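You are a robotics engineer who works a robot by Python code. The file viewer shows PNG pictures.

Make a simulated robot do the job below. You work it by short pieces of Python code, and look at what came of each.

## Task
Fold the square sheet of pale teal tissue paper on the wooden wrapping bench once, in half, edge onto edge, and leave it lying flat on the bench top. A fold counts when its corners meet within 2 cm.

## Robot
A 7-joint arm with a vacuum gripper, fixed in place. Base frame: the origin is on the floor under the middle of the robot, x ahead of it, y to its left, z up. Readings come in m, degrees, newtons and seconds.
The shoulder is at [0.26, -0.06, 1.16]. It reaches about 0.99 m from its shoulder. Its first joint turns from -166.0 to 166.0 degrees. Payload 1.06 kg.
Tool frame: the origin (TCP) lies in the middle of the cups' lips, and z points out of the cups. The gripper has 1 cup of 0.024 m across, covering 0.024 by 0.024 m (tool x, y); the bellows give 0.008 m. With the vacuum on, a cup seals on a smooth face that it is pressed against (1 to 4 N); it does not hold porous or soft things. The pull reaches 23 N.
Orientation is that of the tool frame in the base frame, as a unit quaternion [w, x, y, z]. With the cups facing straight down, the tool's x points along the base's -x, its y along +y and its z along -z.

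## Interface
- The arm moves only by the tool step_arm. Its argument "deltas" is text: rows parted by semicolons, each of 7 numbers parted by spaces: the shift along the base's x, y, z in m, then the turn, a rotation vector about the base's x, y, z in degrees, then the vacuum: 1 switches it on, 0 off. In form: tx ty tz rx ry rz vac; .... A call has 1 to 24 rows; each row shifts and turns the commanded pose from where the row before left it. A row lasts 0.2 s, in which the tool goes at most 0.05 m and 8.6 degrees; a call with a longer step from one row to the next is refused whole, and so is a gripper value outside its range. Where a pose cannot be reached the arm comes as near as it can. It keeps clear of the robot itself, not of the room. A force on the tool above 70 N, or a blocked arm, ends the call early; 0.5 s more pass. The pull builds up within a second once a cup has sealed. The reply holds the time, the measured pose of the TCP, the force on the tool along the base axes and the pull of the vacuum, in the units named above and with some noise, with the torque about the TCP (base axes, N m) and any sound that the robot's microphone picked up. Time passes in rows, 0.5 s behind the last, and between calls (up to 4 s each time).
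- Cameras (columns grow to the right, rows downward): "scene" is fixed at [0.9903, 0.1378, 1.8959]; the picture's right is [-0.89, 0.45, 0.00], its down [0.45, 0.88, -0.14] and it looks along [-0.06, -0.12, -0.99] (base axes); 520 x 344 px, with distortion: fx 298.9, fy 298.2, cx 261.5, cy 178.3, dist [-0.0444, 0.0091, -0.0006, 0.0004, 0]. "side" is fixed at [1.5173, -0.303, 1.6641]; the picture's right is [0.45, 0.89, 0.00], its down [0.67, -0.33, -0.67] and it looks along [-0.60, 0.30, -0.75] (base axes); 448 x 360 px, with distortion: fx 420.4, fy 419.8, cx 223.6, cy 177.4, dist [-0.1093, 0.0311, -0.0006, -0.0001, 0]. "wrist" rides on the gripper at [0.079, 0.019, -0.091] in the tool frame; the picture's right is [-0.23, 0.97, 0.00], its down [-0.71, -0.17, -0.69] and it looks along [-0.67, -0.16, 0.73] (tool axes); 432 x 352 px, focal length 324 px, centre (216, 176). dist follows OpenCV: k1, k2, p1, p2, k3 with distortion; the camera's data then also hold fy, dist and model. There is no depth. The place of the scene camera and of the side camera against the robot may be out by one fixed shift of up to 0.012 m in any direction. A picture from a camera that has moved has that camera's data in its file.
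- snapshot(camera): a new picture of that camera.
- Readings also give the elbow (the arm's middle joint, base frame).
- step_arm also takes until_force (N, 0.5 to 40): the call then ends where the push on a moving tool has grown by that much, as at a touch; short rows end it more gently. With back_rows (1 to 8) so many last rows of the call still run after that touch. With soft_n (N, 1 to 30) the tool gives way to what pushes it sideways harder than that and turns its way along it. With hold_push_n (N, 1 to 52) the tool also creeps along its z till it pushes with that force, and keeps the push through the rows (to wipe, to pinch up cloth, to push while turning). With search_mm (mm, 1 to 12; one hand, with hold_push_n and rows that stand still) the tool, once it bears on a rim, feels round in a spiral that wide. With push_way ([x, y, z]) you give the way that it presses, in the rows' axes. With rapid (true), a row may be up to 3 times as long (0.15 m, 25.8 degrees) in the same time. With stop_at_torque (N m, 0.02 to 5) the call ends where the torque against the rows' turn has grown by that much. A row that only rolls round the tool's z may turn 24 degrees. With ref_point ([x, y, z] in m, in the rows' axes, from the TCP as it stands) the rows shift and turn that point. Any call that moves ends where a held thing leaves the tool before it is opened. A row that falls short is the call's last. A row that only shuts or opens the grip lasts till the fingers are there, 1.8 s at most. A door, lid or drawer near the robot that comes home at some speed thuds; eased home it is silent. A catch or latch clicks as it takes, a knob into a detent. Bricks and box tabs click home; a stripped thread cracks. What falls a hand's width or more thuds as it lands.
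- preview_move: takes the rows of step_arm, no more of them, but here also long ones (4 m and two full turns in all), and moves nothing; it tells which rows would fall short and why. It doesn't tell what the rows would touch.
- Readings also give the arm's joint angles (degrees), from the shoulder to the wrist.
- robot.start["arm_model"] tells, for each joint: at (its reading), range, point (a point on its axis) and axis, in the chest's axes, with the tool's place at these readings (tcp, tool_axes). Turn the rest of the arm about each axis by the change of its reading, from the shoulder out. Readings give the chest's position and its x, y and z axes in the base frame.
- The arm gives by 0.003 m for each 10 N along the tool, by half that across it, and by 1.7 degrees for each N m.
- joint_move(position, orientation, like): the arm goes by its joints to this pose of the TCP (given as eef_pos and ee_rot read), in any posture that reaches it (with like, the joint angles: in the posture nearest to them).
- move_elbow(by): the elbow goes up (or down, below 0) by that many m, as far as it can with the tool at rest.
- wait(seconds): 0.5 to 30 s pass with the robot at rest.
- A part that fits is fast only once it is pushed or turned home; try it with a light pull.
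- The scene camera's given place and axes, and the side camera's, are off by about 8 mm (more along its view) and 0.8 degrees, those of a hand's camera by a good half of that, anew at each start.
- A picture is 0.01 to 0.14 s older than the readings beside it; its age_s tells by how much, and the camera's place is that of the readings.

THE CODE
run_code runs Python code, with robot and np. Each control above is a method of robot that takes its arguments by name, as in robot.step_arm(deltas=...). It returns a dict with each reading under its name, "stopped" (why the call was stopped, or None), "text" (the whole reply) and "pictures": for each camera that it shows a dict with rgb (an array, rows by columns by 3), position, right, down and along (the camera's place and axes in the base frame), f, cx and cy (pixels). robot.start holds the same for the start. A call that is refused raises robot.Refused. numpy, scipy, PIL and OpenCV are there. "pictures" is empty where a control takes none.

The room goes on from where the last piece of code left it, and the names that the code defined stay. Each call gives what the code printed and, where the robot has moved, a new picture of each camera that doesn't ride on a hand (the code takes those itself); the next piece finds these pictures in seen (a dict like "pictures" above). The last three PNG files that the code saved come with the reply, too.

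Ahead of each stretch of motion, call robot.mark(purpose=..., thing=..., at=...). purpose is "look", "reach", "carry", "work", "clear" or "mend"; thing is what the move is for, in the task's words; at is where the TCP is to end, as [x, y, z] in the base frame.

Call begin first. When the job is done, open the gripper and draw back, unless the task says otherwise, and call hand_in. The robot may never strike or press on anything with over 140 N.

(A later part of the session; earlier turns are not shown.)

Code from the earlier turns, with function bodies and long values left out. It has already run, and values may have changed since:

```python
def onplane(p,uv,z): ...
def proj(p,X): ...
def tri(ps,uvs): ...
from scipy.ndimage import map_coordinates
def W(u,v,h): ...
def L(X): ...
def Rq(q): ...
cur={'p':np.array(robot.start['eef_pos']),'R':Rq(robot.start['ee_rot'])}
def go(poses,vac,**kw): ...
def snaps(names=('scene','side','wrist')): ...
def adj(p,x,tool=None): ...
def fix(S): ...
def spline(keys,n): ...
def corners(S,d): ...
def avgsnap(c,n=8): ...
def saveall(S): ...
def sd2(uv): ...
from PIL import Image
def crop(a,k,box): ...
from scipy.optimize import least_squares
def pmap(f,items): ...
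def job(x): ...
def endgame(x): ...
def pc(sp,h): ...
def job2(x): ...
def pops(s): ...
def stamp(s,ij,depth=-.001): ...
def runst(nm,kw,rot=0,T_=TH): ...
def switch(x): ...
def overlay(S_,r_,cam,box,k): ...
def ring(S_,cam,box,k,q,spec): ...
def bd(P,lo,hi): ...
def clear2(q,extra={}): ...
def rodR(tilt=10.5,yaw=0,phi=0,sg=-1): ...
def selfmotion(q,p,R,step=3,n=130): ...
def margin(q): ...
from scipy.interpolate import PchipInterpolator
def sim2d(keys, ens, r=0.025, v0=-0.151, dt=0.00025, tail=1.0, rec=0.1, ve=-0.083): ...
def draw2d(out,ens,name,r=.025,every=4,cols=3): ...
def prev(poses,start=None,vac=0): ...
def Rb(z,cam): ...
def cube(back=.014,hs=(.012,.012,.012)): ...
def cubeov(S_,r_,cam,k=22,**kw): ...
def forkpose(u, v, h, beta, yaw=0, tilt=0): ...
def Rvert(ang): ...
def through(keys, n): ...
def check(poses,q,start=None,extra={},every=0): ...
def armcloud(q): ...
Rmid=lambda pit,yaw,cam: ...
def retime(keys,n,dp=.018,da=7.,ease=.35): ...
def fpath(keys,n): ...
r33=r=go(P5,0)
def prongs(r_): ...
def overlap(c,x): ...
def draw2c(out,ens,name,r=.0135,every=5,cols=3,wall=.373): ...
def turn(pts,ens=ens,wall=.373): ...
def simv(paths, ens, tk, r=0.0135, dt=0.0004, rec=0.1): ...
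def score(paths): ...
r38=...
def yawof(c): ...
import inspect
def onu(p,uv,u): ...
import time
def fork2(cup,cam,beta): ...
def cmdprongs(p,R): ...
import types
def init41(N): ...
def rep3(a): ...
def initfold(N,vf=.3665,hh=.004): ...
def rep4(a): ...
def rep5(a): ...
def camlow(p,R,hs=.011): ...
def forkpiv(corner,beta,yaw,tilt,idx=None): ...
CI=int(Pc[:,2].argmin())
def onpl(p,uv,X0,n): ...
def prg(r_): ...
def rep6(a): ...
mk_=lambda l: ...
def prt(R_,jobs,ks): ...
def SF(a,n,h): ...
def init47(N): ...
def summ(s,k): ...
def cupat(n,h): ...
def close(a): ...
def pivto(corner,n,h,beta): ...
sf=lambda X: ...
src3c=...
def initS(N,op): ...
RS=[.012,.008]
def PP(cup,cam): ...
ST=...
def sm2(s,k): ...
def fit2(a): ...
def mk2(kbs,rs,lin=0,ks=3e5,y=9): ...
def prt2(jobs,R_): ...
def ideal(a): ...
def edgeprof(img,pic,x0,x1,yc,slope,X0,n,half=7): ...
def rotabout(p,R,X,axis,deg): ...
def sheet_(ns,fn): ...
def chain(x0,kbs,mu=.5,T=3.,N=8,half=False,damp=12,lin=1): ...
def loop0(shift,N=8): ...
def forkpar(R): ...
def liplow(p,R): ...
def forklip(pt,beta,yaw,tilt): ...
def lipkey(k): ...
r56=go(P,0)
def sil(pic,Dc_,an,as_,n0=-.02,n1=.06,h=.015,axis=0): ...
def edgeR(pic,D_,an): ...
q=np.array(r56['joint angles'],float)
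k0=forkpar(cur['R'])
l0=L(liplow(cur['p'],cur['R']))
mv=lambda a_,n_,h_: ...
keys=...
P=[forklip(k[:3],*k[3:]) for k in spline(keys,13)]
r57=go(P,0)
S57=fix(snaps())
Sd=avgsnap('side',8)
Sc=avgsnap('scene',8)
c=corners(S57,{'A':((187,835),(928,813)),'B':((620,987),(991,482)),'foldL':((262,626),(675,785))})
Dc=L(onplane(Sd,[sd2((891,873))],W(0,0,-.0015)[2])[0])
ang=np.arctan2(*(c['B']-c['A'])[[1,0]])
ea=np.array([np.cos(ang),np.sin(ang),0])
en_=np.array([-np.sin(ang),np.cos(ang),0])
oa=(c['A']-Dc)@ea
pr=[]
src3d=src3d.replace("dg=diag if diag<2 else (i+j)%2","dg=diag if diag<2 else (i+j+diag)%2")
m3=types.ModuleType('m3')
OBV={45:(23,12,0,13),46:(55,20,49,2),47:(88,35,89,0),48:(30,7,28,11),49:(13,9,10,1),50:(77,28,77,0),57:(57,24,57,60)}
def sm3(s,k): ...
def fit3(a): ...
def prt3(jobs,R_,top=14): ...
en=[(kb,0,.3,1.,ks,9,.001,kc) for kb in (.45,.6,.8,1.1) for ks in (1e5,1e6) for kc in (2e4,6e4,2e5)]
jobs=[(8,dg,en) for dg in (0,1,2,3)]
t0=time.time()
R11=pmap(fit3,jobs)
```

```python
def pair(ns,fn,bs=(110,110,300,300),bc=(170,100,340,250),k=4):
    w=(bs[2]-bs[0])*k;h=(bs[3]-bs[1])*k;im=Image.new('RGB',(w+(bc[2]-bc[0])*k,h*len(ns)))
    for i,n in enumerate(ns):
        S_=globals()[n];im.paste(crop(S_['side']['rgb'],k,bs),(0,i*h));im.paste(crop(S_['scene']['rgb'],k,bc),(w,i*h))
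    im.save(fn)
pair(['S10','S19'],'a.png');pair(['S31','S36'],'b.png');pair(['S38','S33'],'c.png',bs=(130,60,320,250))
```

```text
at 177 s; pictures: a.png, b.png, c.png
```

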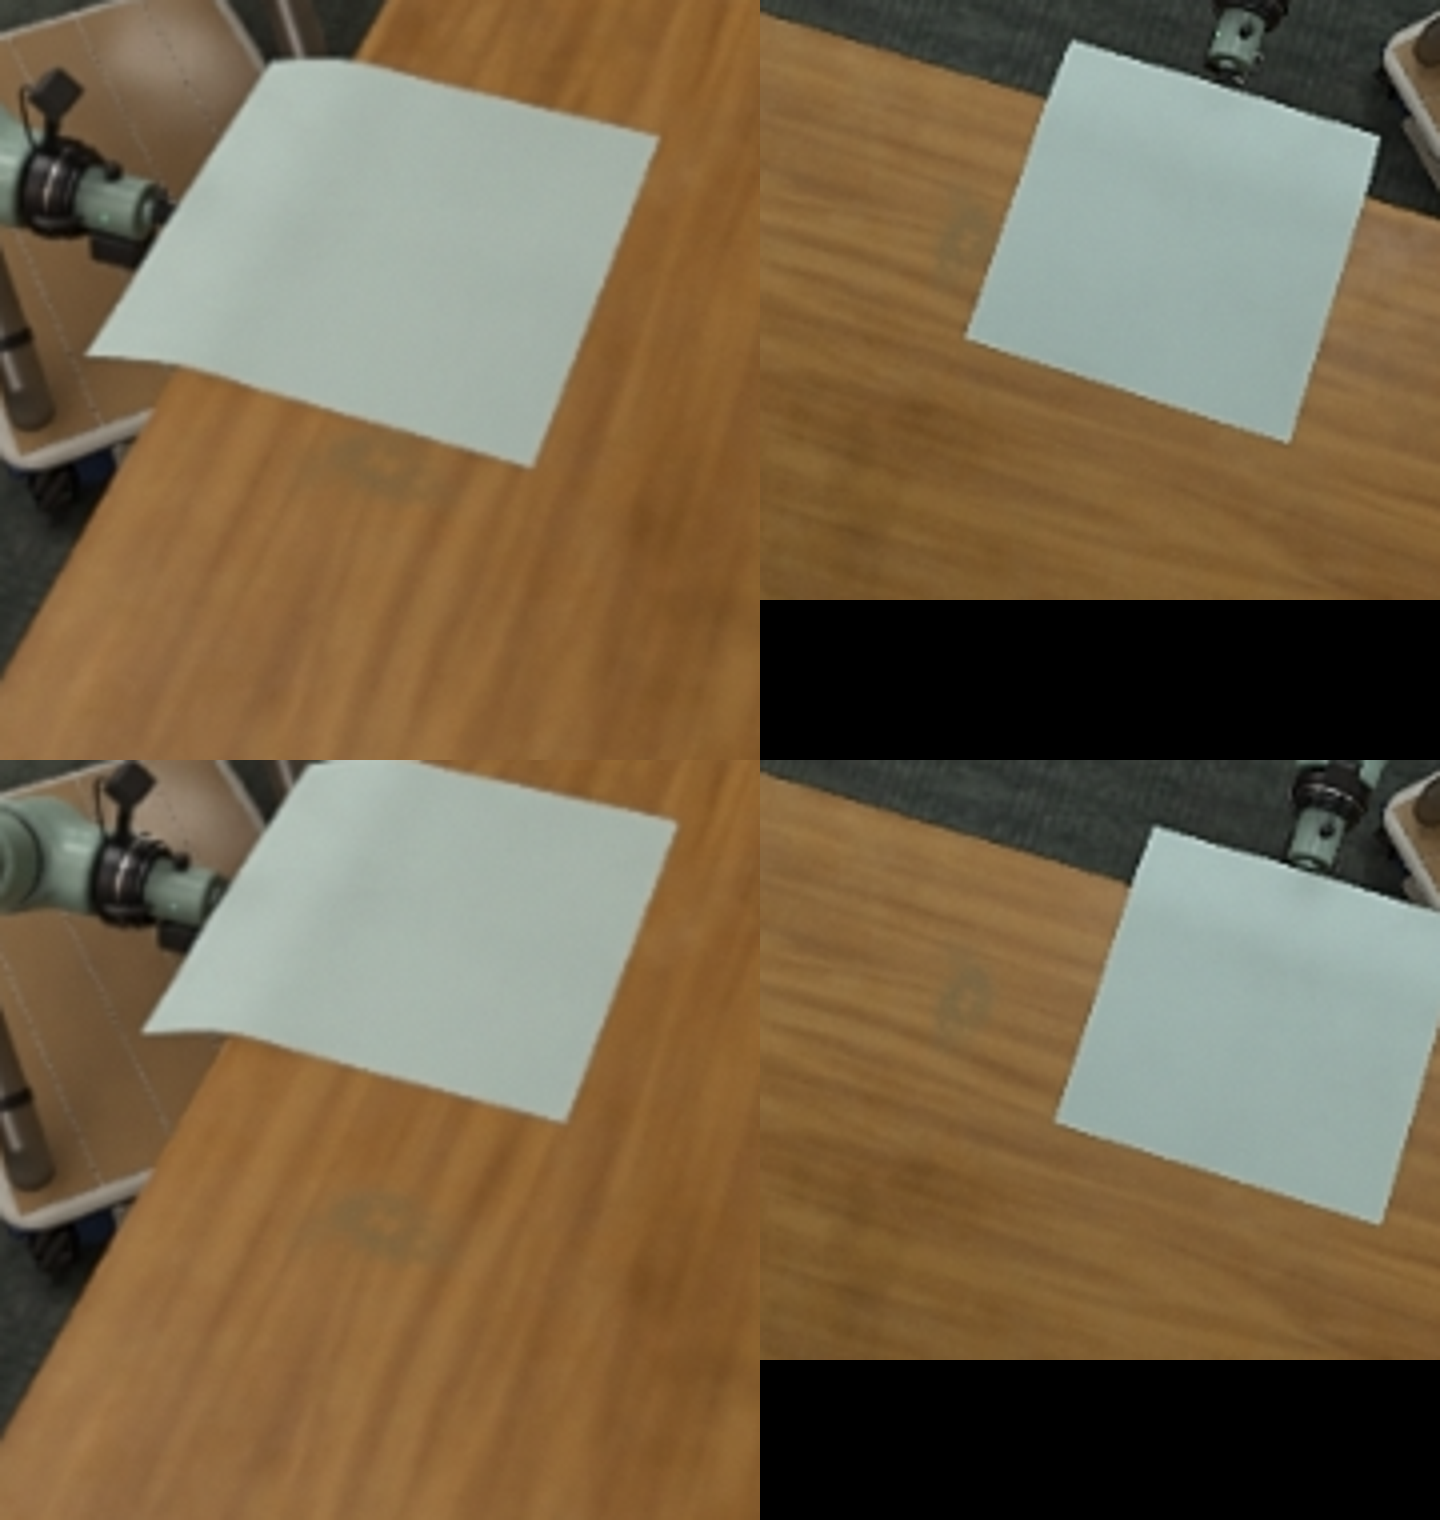

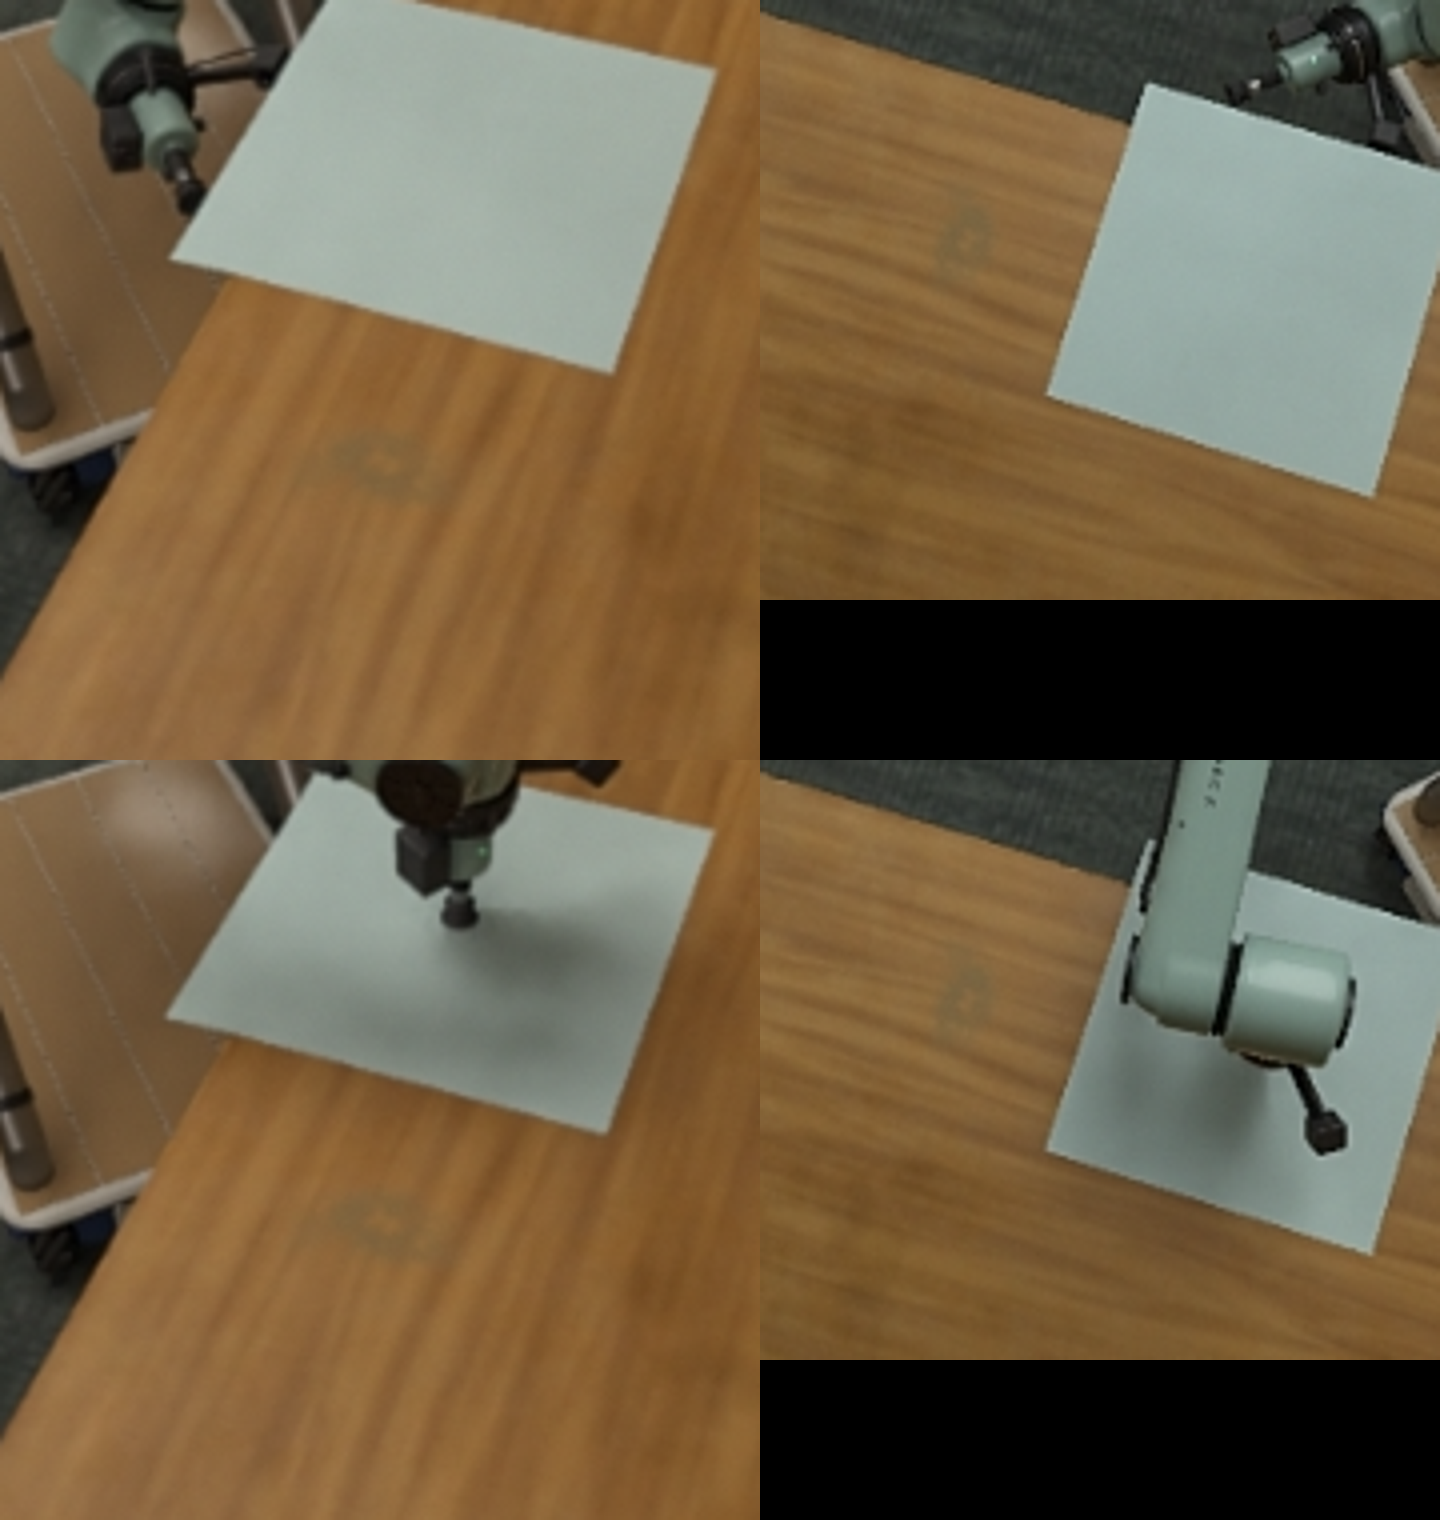

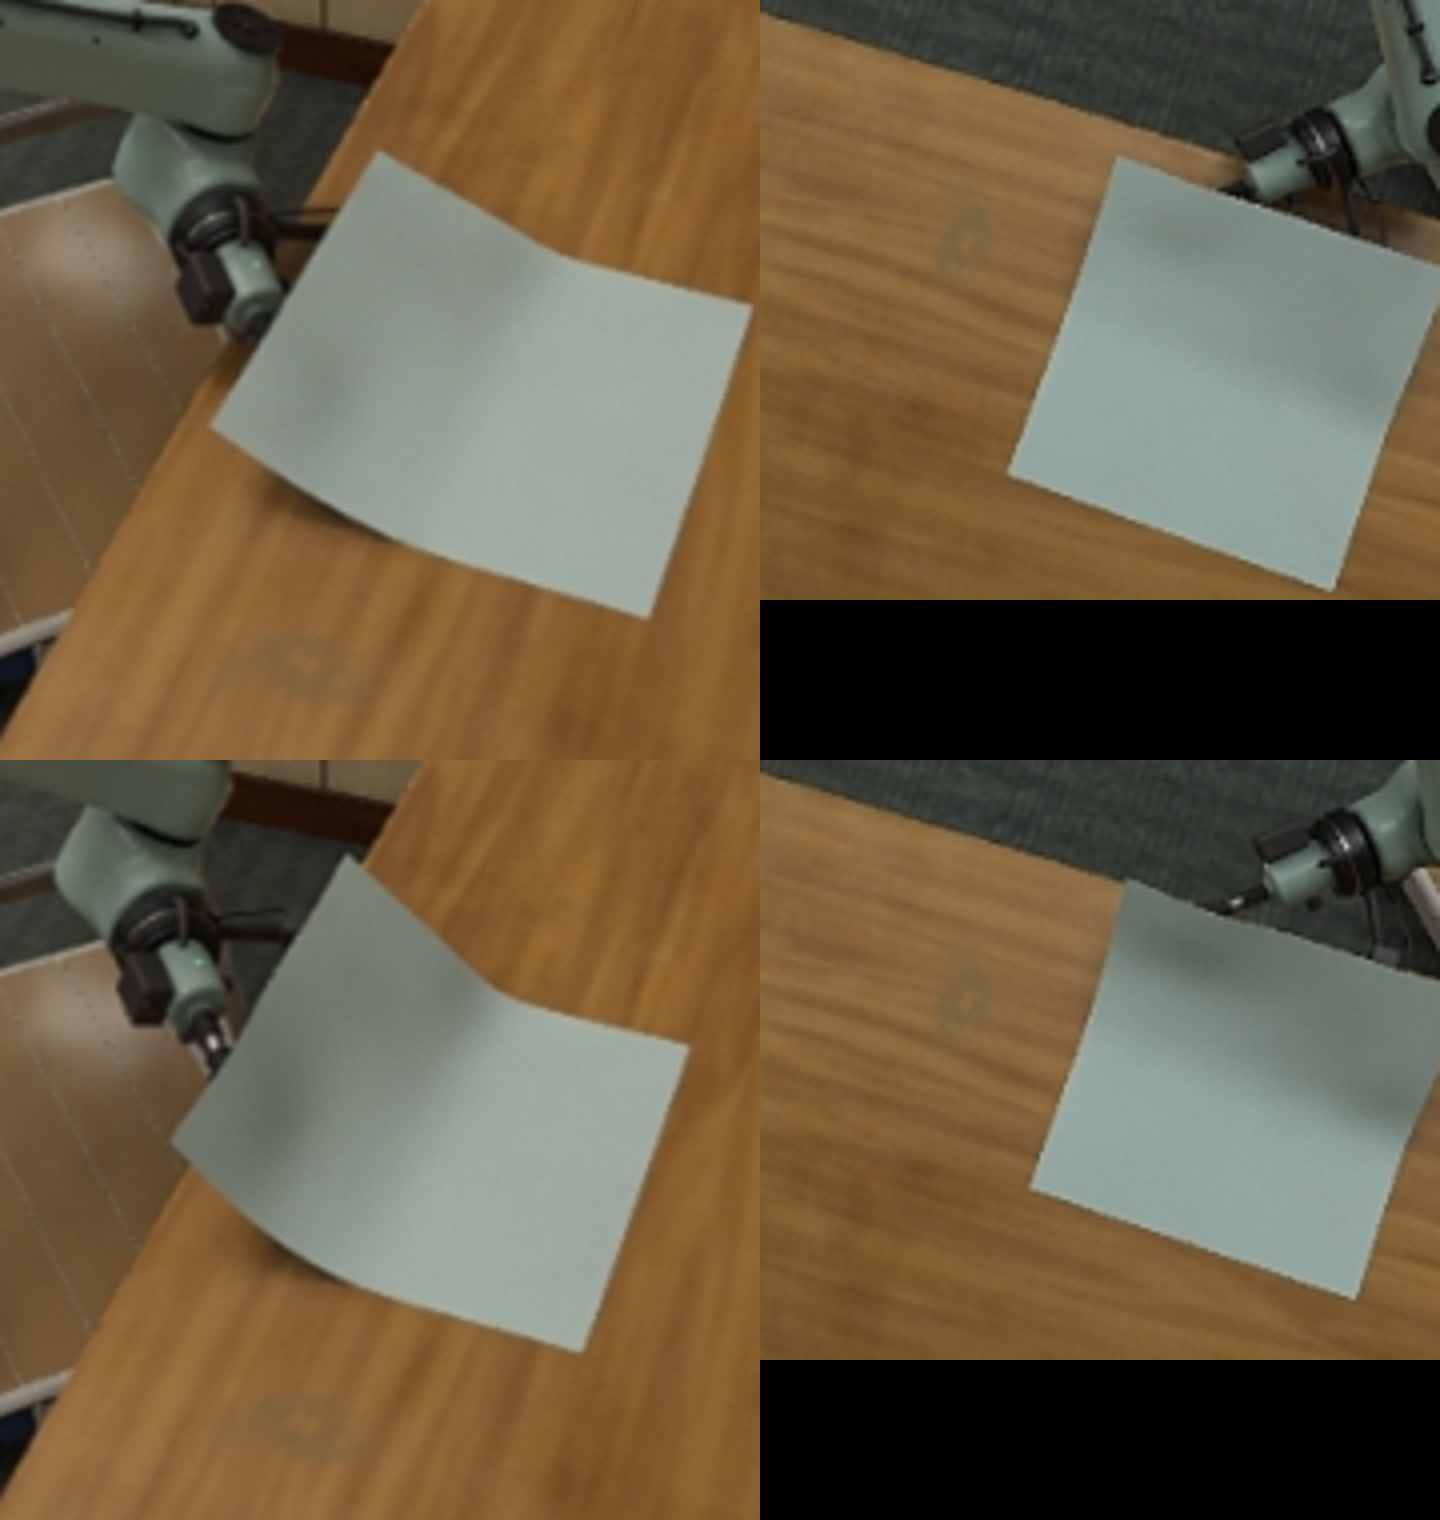

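```python
def tr(S_,sd,sc,row,bs=(110,110),bc=(170,100)):
    a=(np.array(sd)-[0,760*row])/4+bs-.375;b=(np.array(sc)-[760,760*row])/4+bc-.375;X,rr=tri([S_['scene'],S_['side']],[b,a]);return L(X)
def leftprof(S_,A_,D_,xs,bs):
    pic=S_['side'];img=np.asarray(pic['rgb'],float)[...,2];d=(D_-A_)*[1,1,0];d/=np.linalg.norm(d);nn=np.array([d[1],-d[0],0]);o=[]
    for s_ in xs:
        hs=np.arange(-.04,.09,.0003);X=np.array([W(*(D_*[1,1,0]-d*s_+[0,0,h])) for h in hs]);px=proj(pic,X);v=map_coordinates(img,[px[:,1],px[:,0]],order=1);k=np.nonzero(v>115)[0]
        o.append(hs[k[0]] if len(k) else np.nan)
    return np.array(o)
xs=np.arange(.02,.28,.0175);print('    ',' '.join('%5d'%(1e3*x) for x in xs))
for nm,row,bs,a,d in (('S10',0,(110,110),((85,355),(1073,40)),((533,468),(965,338))),('S19',1,(110,110),((141,1032),(1154,826)),((567,1124),(1055,1122))),('S31',0,(110,110),((168,259),(1147,82)),((613,375),(1046,395))),('S38',0,(130,60),((209,428),(1117,155)),((649,619),(1007,472))),('S33',1,(130,60),((170,1141),(1126,878)),((583,1354),(1030,1187)))):
    S_=globals()[nm];A_=tr(S_,*a,row,bs);D_=tr(S_,*d,row,bs);print(nm,'A',A_.round(4),'D',D_.round(4),'edge at',(D_[1]+.082).round(3));print('    ',' '.join('%5.1f'%(1e3*x) for x in leftprof(S_,A_,D_,xs,bs)))
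print(prongs(r38),prongs(r33))
```

```text
20    37    55    72    90   107   125   142   160   177   195   212   230   247   265
S10 A [-0.1345 -0.1472 -0.0198] D [-0.1377  0.1315 -0.0014] edge at 0.214
      -0.7  -0.7  -1.0  -0.7  -1.0  -1.6  -1.9  -1.3  -1.9  -0.4  -0.1  -1.0  -4.3 -10.3 -14.8
S19 A [-0.0602 -0.1468 -0.0238] D [-0.0603  0.1283 -0.0024] edge at 0.21
      -1.0  -1.0  -1.6  -1.6  -1.3  -1.6  -1.0  -1.0  -0.7  -0.4   0.2  -1.0  -6.1 -13.0 -20.8
S31 A [-0.06   -0.1253 -0.0041] D [-0.059   0.1562 -0.0029] edge at 0.238
      -1.6  -1.0  -1.3  -1.6  -1.6  -1.0  -1.0  -1.0  -0.4  -0.4  -1.3  -1.3  -0.7  -1.0  -2.2
S38 A [-0.0598 -0.0416  0.0529] D [-0.0697  0.2265 -0.0011] edge at 0.308
      -0.1   0.5  -0.4   0.2  -0.1  -0.4   0.5   2.6   6.5  11.6  18.5  26.6  35.6  45.2  56.0
S33 A [-0.0592 -0.0639  0.0836] D [-0.0633  0.1861 -0.0027] edge at 0.268
      -1.0  -0.4  -0.7  -0.7   0.2   0.2   2.0   5.9  11.6  20.9  34.1   nan   nan   nan   nan
(array([ 0.01265073, -0.02199301,  0.03610545]), array([ 0.14645671, -0.02148   ,  0.03672753])) (array([ 0.01364799, -0.05773199,  0.07600641]), array([ 0.14745282, -0.05764961,  0.0769812 ]))
at 177 s; pictures: none, as the robot has not moved
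```

```python
src3e=src3d.replace("s.E=np.array(list(ed));","ex=[e_ for j in range(N) for i in range(N) for e_ in ((ix(i,j),ix(i+1,j+1)),(ix(i+1,j),ix(i,j+1))) if tuple(sorted(e_)) not in ed];s.E=np.array(list(ed)+ex);")
src3e=src3e.replace("s.r=en[:,6];","s.r=en[:,6];s.ks=np.where((np.arange(len(s.E))<len(ed))[:,None],s.ks,s.ks*en[:,8]);s.cs=np.where((np.arange(len(s.E))<len(ed))[:,None],80,80*en[:,8]);s.w=s.w*np.where(s.w>1.5,en[:,9],1);")
src3e=src3e.replace("+100*(mm(s.D,V)*t)","+s.cs*(mm(s.D,V)*t)").replace("s.fl=((s.M[:,1]<.14-1.5*d)*2.+(abs(s.M[:,1]-.14+d)<1e-6)*2.)[:,None]*s.r","s.fl=(s.M[:,1]<.139)[:,None]*(.002+0*s.r)")
m3=types.ModuleType('m3');exec(src3e,m3.__dict__)
ST[56]=PP((.088,.104,.0005),(.196,.088,.07));ST[555]=PP((.092,.104,.001),(.2267,.068,.0032));ST[554]=PP((.1,.104,.06),(.2267,.068,.0032))
NA=np.nan
OBV={45:(23,12,0,13,14),46:(55,20,49,2,NA),47:(88,35,89,0,NA),48:(30,7,28,11,10),49:(13,9,10,1,13),50:(77,28,77,0,NA),51:(16,7,16,0,NA),54:(56,19,56,0,NA),55:(55,29,55,0,NA),56:(NA,NA,4,0,22),57:(57,24,57,60,NA)}
def sm3(s,k):
    N=s.N;X=s.X[:,:,k].T.reshape(N+1,N+1,3);g=(X[:N//2,:,2]-X[:N//2:-1,:,2]).max(0);return 1e3*np.array([g[0],X[N//2,0,2],X[0,0,2],X[0,N,2],g[N]])
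def fit4(a):
    N,dg,en=a;s=m3.M3(en,N,dg);s.wall=0;dt=4e-4;out={};rec=lambda st:out.__setitem__(st,np.array([sm3(s,k) for k in range(s.K)]))
    def mv(a_,b_,t1,t2): s.run([0,t1,t2],[ST[a_],ST[b_],ST[b_]],RS,dt);rec(b_)
    s.init(initS(N,.2));s.damp=30;mv(45,45,.1,.3);s.damp=10;mv(45,46,.25,.42);mv(46,47,.15,.5)
    s.init(initS(N,.15));s.damp=30;mv(49,49,.1,.3);s.damp=10;X49=s.X.copy();mv(49,48,.15,.4);mv(48,50,.15,.4)
    s.X=X49;s.V*=0;s.xi*=0;s.thp=s.ang(s.X)[0];mv(49,51,.1,.25);mv(51,54,.1,.4);mv(54,55,.2,.5);mv(55,554,.02,.04);mv(554,555,.25,.3);mv(555,56,.25,.5)
    p57=np.array([(.146,.04),(.111,.036),(.076,.034),(.043,.034),(.0126,.02),(.04,.001),(.07,0),(.105,0),(.14,0)]);pr=PchipInterpolator(np.arange(9),p57)(np.linspace(0,8,N+1))
    s.thp*=0;s.init(np.array([(.28*i/N,*pr[j]) for j in range(N+1) for i in range(N+1)]));s.damp=15;mv(57,57,.1,.5)
    return out
def prt4(jobs,R_,top=14):
    rows=[]
    for jb,o in zip(jobs,R_):
        for k,e in enumerate(jb[2]):
            d_=np.array([o[st][k]-OBV[st] for st in OBV]);err=np.nanmean(np.minimum(abs(d_),40)) if np.isfinite(o[57][k]).all() else 999;rows.append((err,'%2d %d kb%.2f l%.2f ks%.0e r%.4f kc%.0e x%.2f w%.1f'%(jb[0],jb[1],e[0],e[1],e[4],e[6],e[7],e[8],e[9]),'|'.join(' '.join('%d'%np.nan_to_num(x) for x in o[st][k]) for st in OBV),jb[:2],e))
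    print('     ','|'.join(' '.join('-' if x!=x else '%d'%x for x in v) for v in OBV.values()));rows.sort(key=lambda r:r[0])
    for r_ in rows[:top]: print('%4.1f'%r_[0],r_[1],'\n     ',r_[2])
    return rows
rng=np.random.default_rng(0)
def rnd(): return (rng.uniform(.35,.9),rng.choice([0,0,.1,.2,.35,.6,1]),.3,1.,rng.choice([1e5,3e5,1e6]),9,rng.choice([.0005,.0015,.0025,.0035]),rng.choice([1e5,3e5]),rng.choice([0,0,.03,.2,1]),rng.choice([.5,1,1,2]))
jobs=[(8,dg,[rnd() for i in range(60)]) for dg in (0,1,2,3)]
t0=time.time();R12=pmap(fit4,jobs);print(time.time()-t0);rows=prt4(jobs,R12,16)
```

```text
181.23543286323547
      23 12 0 13 14|55 20 49 2 -|88 35 89 0 -|30 7 28 11 10|13 9 10 1 13|77 28 77 0 -|16 7 16 0 -|56 19 56 0 -|55 29 55 0 -|- - 4 0 22|57 24 57 60 -
10.0  8 0 kb0.59 l0.20 ks1e+06 r0.0005 kc1e+05 x0.00 w1.0 
      20 2 5 2 15|49 15 40 1 10|93 28 94 13 13|44 7 39 1 10|16 0 8 1 12|54 11 48 1 21|20 0 13 2 11|35 0 30 1 12|74 17 71 1 12|39 2 6 11 47|52 6 27 6 42
10.1  8 2 kb0.66 l0.20 ks1e+06 r0.0005 kc1e+05 x0.00 w2.0 
      18 11 3 1 12|47 24 37 1 5|77 38 78 1 4|44 15 37 1 7|13 2 5 1 9|59 23 55 4 15|18 2 11 1 7|29 6 21 1 10|68 43 64 1 7|27 17 1 34 56|45 23 17 26 50
10.3  8 0 kb0.37 l0.60 ks1e+06 r0.0005 kc3e+05 x0.03 w0.5 
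      27 0 4 1 17|54 11 35 2 16|74 16 69 2 18|47 0 37 1 13|22 0 16 1 14|59 7 50 1 18|24 0 18 1 12|35 0 24 1 14|71 17 64 1 15|33 0 1 1 32|57 0 48 1 30
10.5  8 0 kb0.62 l0.20 ks1e+06 r0.0015 kc1e+05 x0.20 w1.0 
      21 2 6 2 15|50 16 41 1 10|102 31 103 21 21|45 7 41 1 9|17 0 9 2 12|55 12 49 1 20|21 0 15 2 11|35 0 31 1 13|75 19 72 1 12|39 2 6 10 47|51 6 27 7 43
10.5  8 0 kb0.42 l0.35 ks1e+06 r0.0035 kc3e+05 x0.00 w1.0 
      23 2 4 2 16|50 15 36 2 13|65 23 58 2 14|38 5 25 1 10|17 0 8 1 13|48 11 35 1 19|17 0 9 2 12|23 0 12 1 11|63 23 54 2 11|32 5 1 4 38|53 6 27 1 41
10.5  8 0 kb0.57 l0.10 ks1e+06 r0.0015 kc1e+05 x0.20 w1.0 
      14 0 3 1 11|49 16 41 1 5|76 26 77 1 2|37 8 28 1 7|8 0 3 1 7|50 12 40 1 20|9 0 3 1 5|19 0 10 1 8|61 21 54 1 9|30 4 2 11 41|51 6 26 6 43
10.6  8 2 kb0.80 l0.20 ks1e+05 r0.0015 kc3e+05 x1.00 w2.0 
      19 13 5 1 10|45 21 36 1 4|84 44 85 1 2|44 16 39 1 6|13 3 8 2 9|58 23 53 3 14|15 2 10 1 6|31 7 27 1 7|76 49 76 1 5|23 18 2 47 62|45 27 19 30 52
10.6  8 0 kb0.65 l0.20 ks1e+06 r0.0015 kc3e+05 x0.20 w0.5 
      20 1 6 1 15|52 15 42 2 12|108 31 108 21 21|47 6 44 1 9|14 0 7 1 12|61 10 57 1 19|13 0 7 1 10|27 0 23 1 10|82 22 80 2 11|37 0 6 1 32|53 1 38 1 35
10.6  8 0 kb0.69 l0.10 ks1e+06 r0.0025 kc3e+05 x0.00 w1.0 
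      16 1 5 1 11|49 16 43 1 6|91 30 92 10 10|41 7 36 1 6|11 0 5 1 9|53 12 48 1 19|10 0 5 1 8|17 0 10 1 8|69 26 67 1 6|31 7 3 19 45|50 7 26 9 42
10.6  8 2 kb0.59 l0.20 ks3e+05 r0.0005 kc1e+05 x0.00 w2.0 
      18 12 2 1 11|45 22 34 1 5|70 36 67 1 5|41 15 30 1 7|12 2 4 1 9|53 22 42 1 16|15 2 6 1 6|26 5 16 1 10|64 43 54 1 8|29 19 1 33 56|45 25 16 24 50
10.7  8 3 kb0.60 l0.20 ks1e+06 r0.0015 kc3e+05 x0.00 w2.0 
      21 11 4 3 12|47 24 39 1 5|71 38 69 1 5|35 14 26 1 8|9 2 3 3 10|48 22 38 1 15|8 2 3 3 8|17 6 5 2 9|63 37 59 1 7|29 16 1 30 50|48 24 14 24 49
10.7  8 1 kb0.83 l0.00 ks1e+06 r0.0035 kc1e+05 x0.00 w2.0 
      12 11 1 3 11|43 29 39 1 9|63 41 62 2 8|25 19 13 1 10|11 5 1 4 11|51 30 48 12 15|11 5 1 4 10|12 8 1 2 10|42 30 35 1 9|12 10 1 3 12|44 35 18 40 53
10.8  8 0 kb0.64 l0.10 ks1e+05 r0.0025 kc3e+05 x0.00 w1.0 
      17 2 5 1 11|49 11 41 1 7|87 18 87 1 4|45 4 41 1 6|11 0 5 1 8|63 11 60 1 15|12 0 6 1 8|22 0 14 1 7|74 18 72 1 6|37 8 9 25 50|53 10 30 11 44
10.8  8 1 kb0.78 l0.00 ks3e+05 r0.0025 kc1e+05 x0.20 w1.0 
      10 9 1 2 8|44 35 32 1 7|100 58 99 4 4|34 23 23 1 7|7 4 1 3 8|80 40 80 17 17|7 4 1 3 8|8 7 1 2 8|69 47 64 1 6|8 8 1 1 8|41 44 10 43 54
10.9  8 0 kb0.38 l0.35 ks1e+06 r0.0015 kc1e+05 x0.00 w1.0 
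      23 2 4 1 16|49 15 35 2 13|62 20 52 1 14|38 5 24 1 11|16 0 6 1 13|48 10 33 1 20|20 0 9 1 13|31 0 19 1 13|60 17 46 1 13|35 1 3 1 40|53 3 30 1 41
10.9  8 3 kb0.47 l0.35 ks3e+05 r0.0035 kc1e+05 x0.00 w2.0 
      27 15 6 4 18|46 26 31 2 13|66 38 58 1 13|40 17 25 1 13|19 5 7 4 16|49 24 32 1 22|21 4 8 5 15|31 9 18 3 15|62 29 52 1 13|38 21 3 28 52|51 26 12 18 51
at 177 s; pictures: none, as the robot has not moved
```

```python
def SFp(a_,n_,h_): return Dc*[1,1,0]+ea*a_+en_*(n_-.14)+[0,0,h_]
def pivlip(corner,n,h,beta):
    def f_(x):
        p,R=forkpiv(corner,beta,*x);c_=L(liplow(p,R));return [(c_-Dc)@en_+.14-n,c_[2]-h]
    return (*corner,beta,*least_squares(f_,[0,0]).x)
q=np.array(r57['joint angles'],float);k0=forkpar(cur['R']);co0=L(cur['p']+cur['R'].apply(cube(hs=(.011,)*3)[CI]));print(k0,sf(co0),sf(L(liplow(cur['p'],cur['R']))))
a0,n0,h0=sf(co0);cA=SFp(a0+.003,n0-.003,.0045)
keys=[(0,*co0,*k0),(.25,*pivlip(co0-[0,0,.003],.0945,.034,57.7)),(1.1,*pivlip(SFp(a0+.0025,n0-.002,.013),.093,.038,54.5)),(1.55,*pivlip(cA,.089,.049,53)),(2.0,*pivlip(cA,.062,.055,52)),(2.45,*pivlip(cA,.042,.046,51)),(3.2,*pivlip(cA,.038,.014,50)),(3.6,*pivlip(cA+[0,0,.001],.037,.002,50)),(3.8,*pivlip(cA+[0,0,.0012],.037,-.0005,50))]
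P=[forkpiv(k[:3],*k[3:]) for k in spline(keys,19)];qn=check(P,q)
for p,R in P[::2]: print(sf(L(liplow(p,R))),[sf(x) for x in camlow(p,R)[:1]],forkpar(R).round(0))
print(prev(P)['text'])
```

```text
[ 58.         -14.29822311   8.26436864] [0.2179 0.0574 0.0491] [0.0826 0.0946 0.0343]
step 0.014 6.0 margin 30 dq 7 err 0.0000 {'bench': (-0.0, 'tool', 18), 'cart': (0.131, 'upper', 18), 'box': (0.057, 'tool', 0), 'disp': (0.091, 'fend', 10), 'shelf': (0.092, 'fend', 1)} 
   q [  3  88  70  55  46 -67 -50] elbow [ 0.12 -0.16  0.26] wrist [0.155 0.178 0.122] fore-end [0.121 0.196 0.178]
[0.0824 0.0945 0.034 ] [array([0.1968, 0.063 , 0.0445])] [ 58. -14.   7.]
[0.0829 0.0944 0.0337] [array([0.1974, 0.0625, 0.0335])] [ 57. -14.   2.]
[0.0862 0.0934 0.0364] [array([0.2202, 0.0557, 0.016 ])] [ 55. -14.  -6.]
[0.0909 0.0906 0.0454] [array([0.2208, 0.0546, 0.0059])] [ 53. -14. -14.]
[0.0911 0.0759 0.0535] [array([0.2209, 0.0544, 0.0045])] [ 52.  -8. -18.]
[0.0889 0.051  0.0526] [array([0.2209, 0.0544, 0.0045])] [ 52.   3. -18.]
[0.0856 0.041  0.041 ] [array([0.2209, 0.0544, 0.0045])] [ 51.   7. -13.]
[0.0817 0.0388 0.0225] [array([0.2209, 0.0544, 0.0045])] [50.  7. -5.]
[0.0804 0.0374 0.007 ] [array([0.1991, 0.0517, 0.0048])] [50.  7.  1.]
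[ 0.0803  0.037  -0.0005] [array([0.1991, 0.0517, 0.0043])] [50.  7.  5.]
every row is in reach
at 177 s; pictures: scene, side
```

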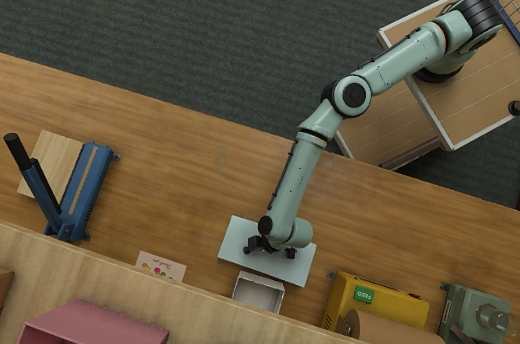

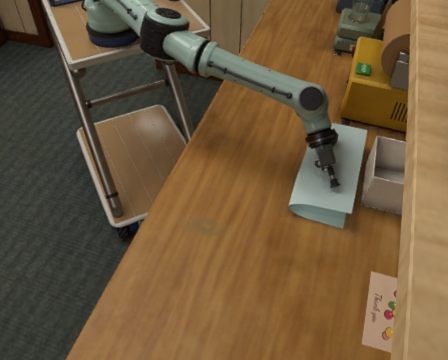

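```python
keys=[(0,*co0,*k0),(.25,*pivlip(co0-[0,0,.003],.0945,.034,57.7)),(1.1,*pivlip(SFp(a0+.0025,n0-.002,.013),.093,.040,54.5)),(1.6,*pivlip(cA,.090,.057,53)),(2.05,*pivlip(cA,.064,.063,52)),(2.55,*pivlip(cA,.042,.052,51)),(3.4,*pivlip(cA,.039,.014,50)),(3.8,*pivlip(cA+[0,0,.001],.038,.002,50)),(4.0,*pivlip(cA+[0,0,.0012],.038,-.0005,50))]
P=[forkpiv(k[:3],*k[3:]) for k in spline(keys,20)];qn=check(P,q)
robot.mark(purpose='work',thing='fold of the tissue paper',at=[float(x) for x in P[-1][0]])
r58=go(P,0)
S58=fix(snaps()); saveall(S58); print(sf(L(liplow(np.array(r58['eef_pos']),Rq(r58['ee_rot'])))),camlow(np.array(r58['eef_pos']),Rq(r58['ee_rot']))[:2])
```

```text
step 0.015 6.4 margin 30 dq 7 err 0.0000 {'bench': (-0.0, 'tool', 19), 'cart': (0.131, 'upper', 18), 'box': (0.057, 'tool', 0), 'disp': (0.084, 'fend', 11), 'shelf': (0.092, 'fend', 1)} 
   q [  3  88  71  55  45 -66 -50] elbow [ 0.12 -0.16  0.26] wrist [0.154 0.178 0.122] fore-end [0.12  0.196 0.178]
t 180.8 L [0.0067 0.246  0.0098] z [-0.748  0.341 -0.569] F [-0.3, 0.4, 0.2] pull 0.1 stop None q [2.9, 87.5, 70.5, 56.2, 45.0, -66.8, -50.4]
Traceback (most recent call last):
  File "code186", line 5, in <module>
    S58=fix(snaps()); saveall(S58); print(sf(L(liplow(np.array(r58['eef_pos']),Rq(r58['ee_rot'])))),camlow(np.array(r58['eef_pos']),Rq(r58['ee_rot']))[:2])
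  File "code7", line 8, in fix
    out[c]=adj(p,{'wrist':xs[5:11],'scene':xs[11:17],'side':xs[17:23]}[c])
           ~~~^^^^^^^^^^^^^^^^^^^^^^^^^^^^^^^^^^^^^^^^^^^^^^^^^^^^^^^^^^^^
  File "code6", line 13, in adj
    R2=R@Rot.from_rotvec(x[3:6]).as_matrix(); q['right'],q['down'],q['along']=R2.T; return q
         ~~~~~~~~~~~~~~~^^^^^^^^
ValueError: Expected `rot_vec` to have shape (3,) or (N, 3), got (1,)
at 181 s; pictures: scene, side
```

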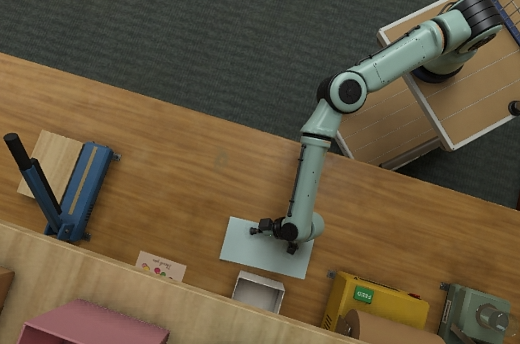

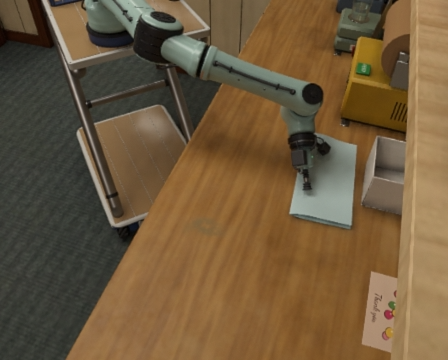

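```python
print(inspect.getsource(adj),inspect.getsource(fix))
raw=snaps();xs=np.zeros(23)
flat=lambda p:np.r_[p['position'],p['right'],p['down'],p['along']]
for c_,sl in (('scene',slice(11,17)),('side',slice(17,23))):
    o=least_squares(lambda x:flat(adj(raw[c_],x))-flat(S57[c_]),np.zeros(6));xs[sl]=o.x;print(c_,o.cost,o.x)
w57=S57['wrist'];T=Rq(r58['ee_rot'])*Rq(r57['ee_rot']).inv()
tgt_=np.r_[np.array(r58['eef_pos'])+T.apply(np.array(w57['position'])-r57['eef_pos']),T.apply(w57['right']),T.apply(w57['down']),T.apply(w57['along'])]
o=least_squares(lambda x:flat(adj(raw['wrist'],x))-tgt_,np.zeros(6));xs[5:11]=o.x;print(o.cost,o.x);XS_CAL=xs.copy()
S58=fix(snaps()); saveall(S58); print(sf(L(liplow(np.array(r58['eef_pos']),Rq(r58['ee_rot'])))),camlow(np.array(r58['eef_pos']),Rq(r58['ee_rot']))[:2])
```

```text
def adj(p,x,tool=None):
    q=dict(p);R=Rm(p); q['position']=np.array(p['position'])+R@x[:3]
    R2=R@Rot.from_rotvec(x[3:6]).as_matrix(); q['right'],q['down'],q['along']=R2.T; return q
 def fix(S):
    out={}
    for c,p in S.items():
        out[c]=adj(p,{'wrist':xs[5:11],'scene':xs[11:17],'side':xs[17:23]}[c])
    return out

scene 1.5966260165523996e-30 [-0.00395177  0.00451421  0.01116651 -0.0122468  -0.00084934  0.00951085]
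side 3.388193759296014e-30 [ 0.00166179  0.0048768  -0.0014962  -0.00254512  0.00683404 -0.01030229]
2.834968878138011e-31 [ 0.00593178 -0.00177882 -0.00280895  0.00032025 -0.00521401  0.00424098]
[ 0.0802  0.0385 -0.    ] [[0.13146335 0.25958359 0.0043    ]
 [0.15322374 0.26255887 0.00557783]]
at 181 s; pictures: wrist.png, scene.png, side.png
```

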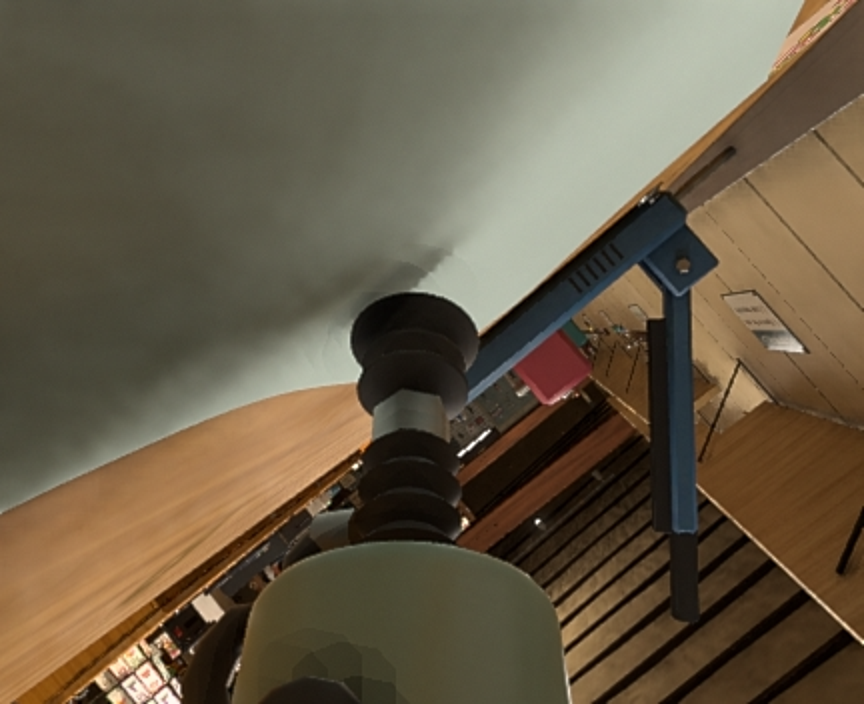

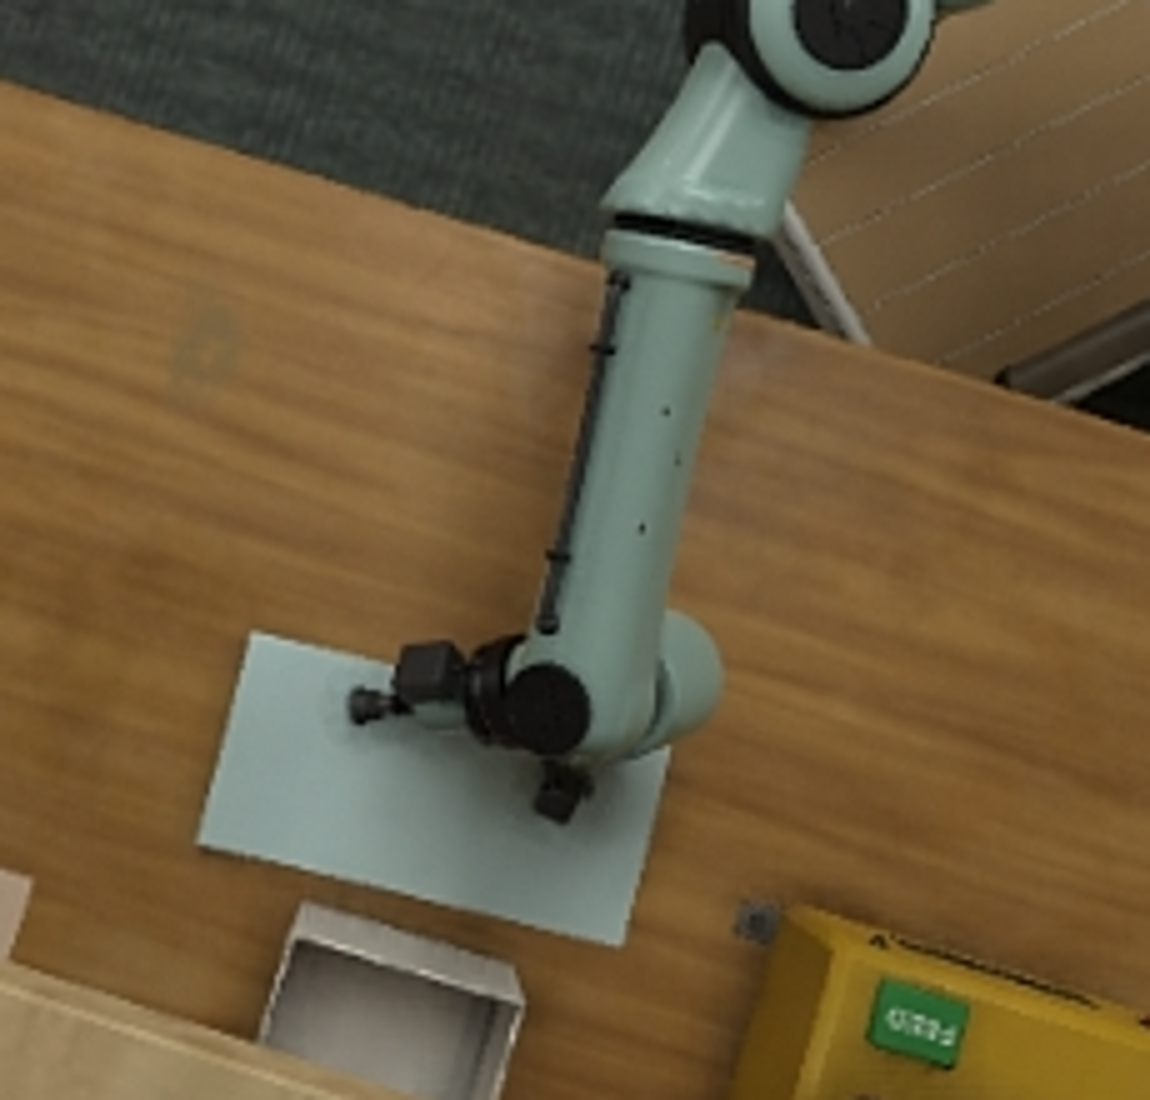

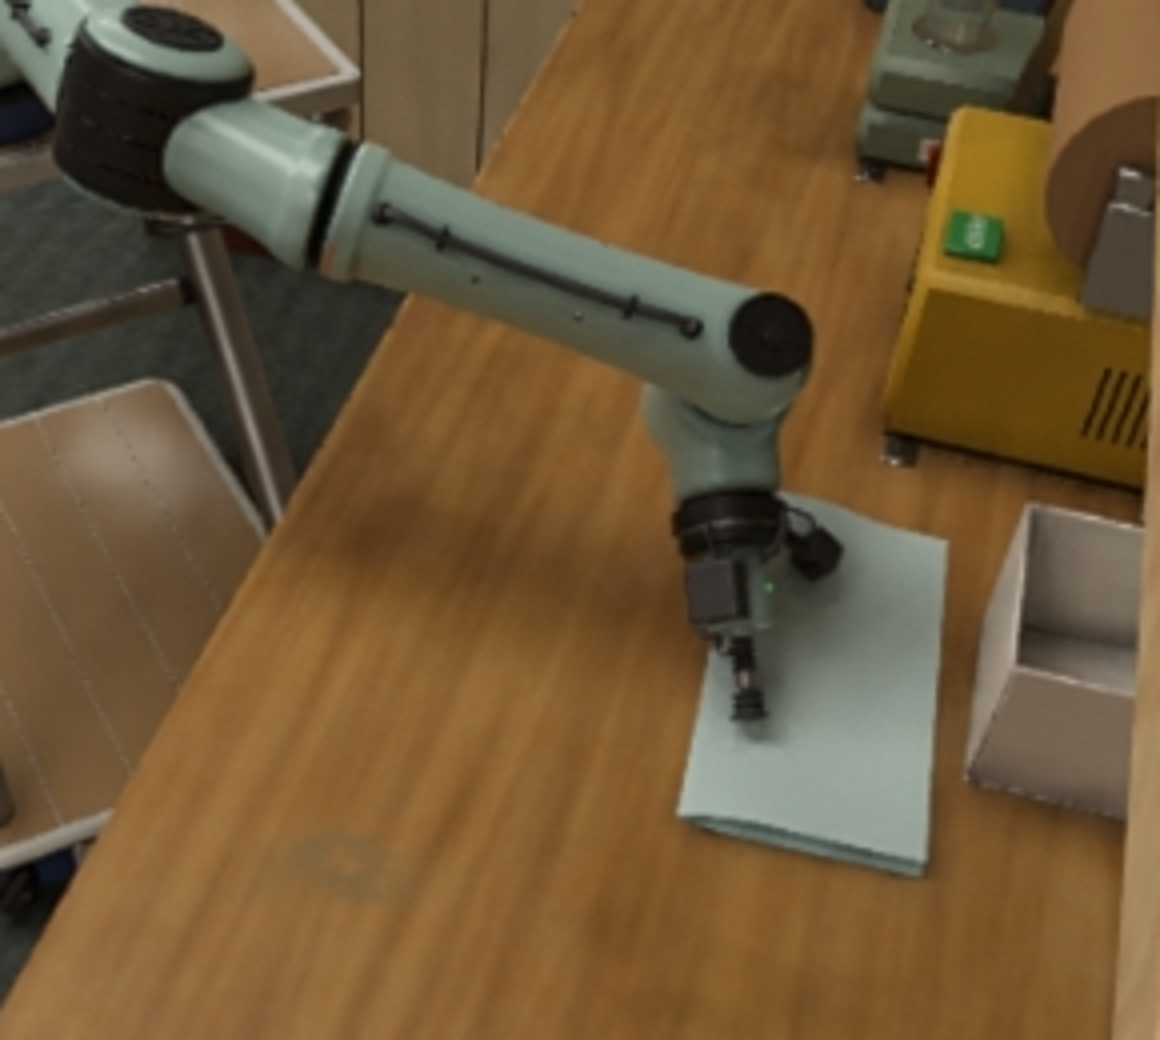

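```python
S=fix(snaps()); saveall(S)
import inspect
print(cur)
print(r58['text'])
```

```text
{'p': array([1.04621546, 0.16333763, 0.91010678]), 'R': Rotation.from_matrix(array([[-0.20826414,  0.60438507,  0.76898942],
                            [ 0.73182637,  0.61790561, -0.28744185],
                            [-0.64888844,  0.50290291, -0.57099251]]))}
time: 180.8
eef_pos: [1.0465, 0.1637, 0.9106]
ee_rot: [0.459, 0.43, 0.774, 0.068]
contact_force: [-0.3, 0.4, 0.2]
torque: [-0.01, 0.02, 0.0]
pull: 0.1
joint angles: [2.9, 87.5, 70.5, 56.2, 45.0, -66.8, -50.4]
elbow: [0.6754, -0.0446, 1.1647]
joints allow a turn about the tool's z of: [250.0, -130.0]
chest position: [0.2615, 0.0011, 1.1599]
chest axes: [[1.0, 0.0, -0.0014], [0.0, 1.0, 0.0], [0.0014, 0.0, 1.0]]
at 181 s; pictures: wrist.png, scene.png, side.png
```

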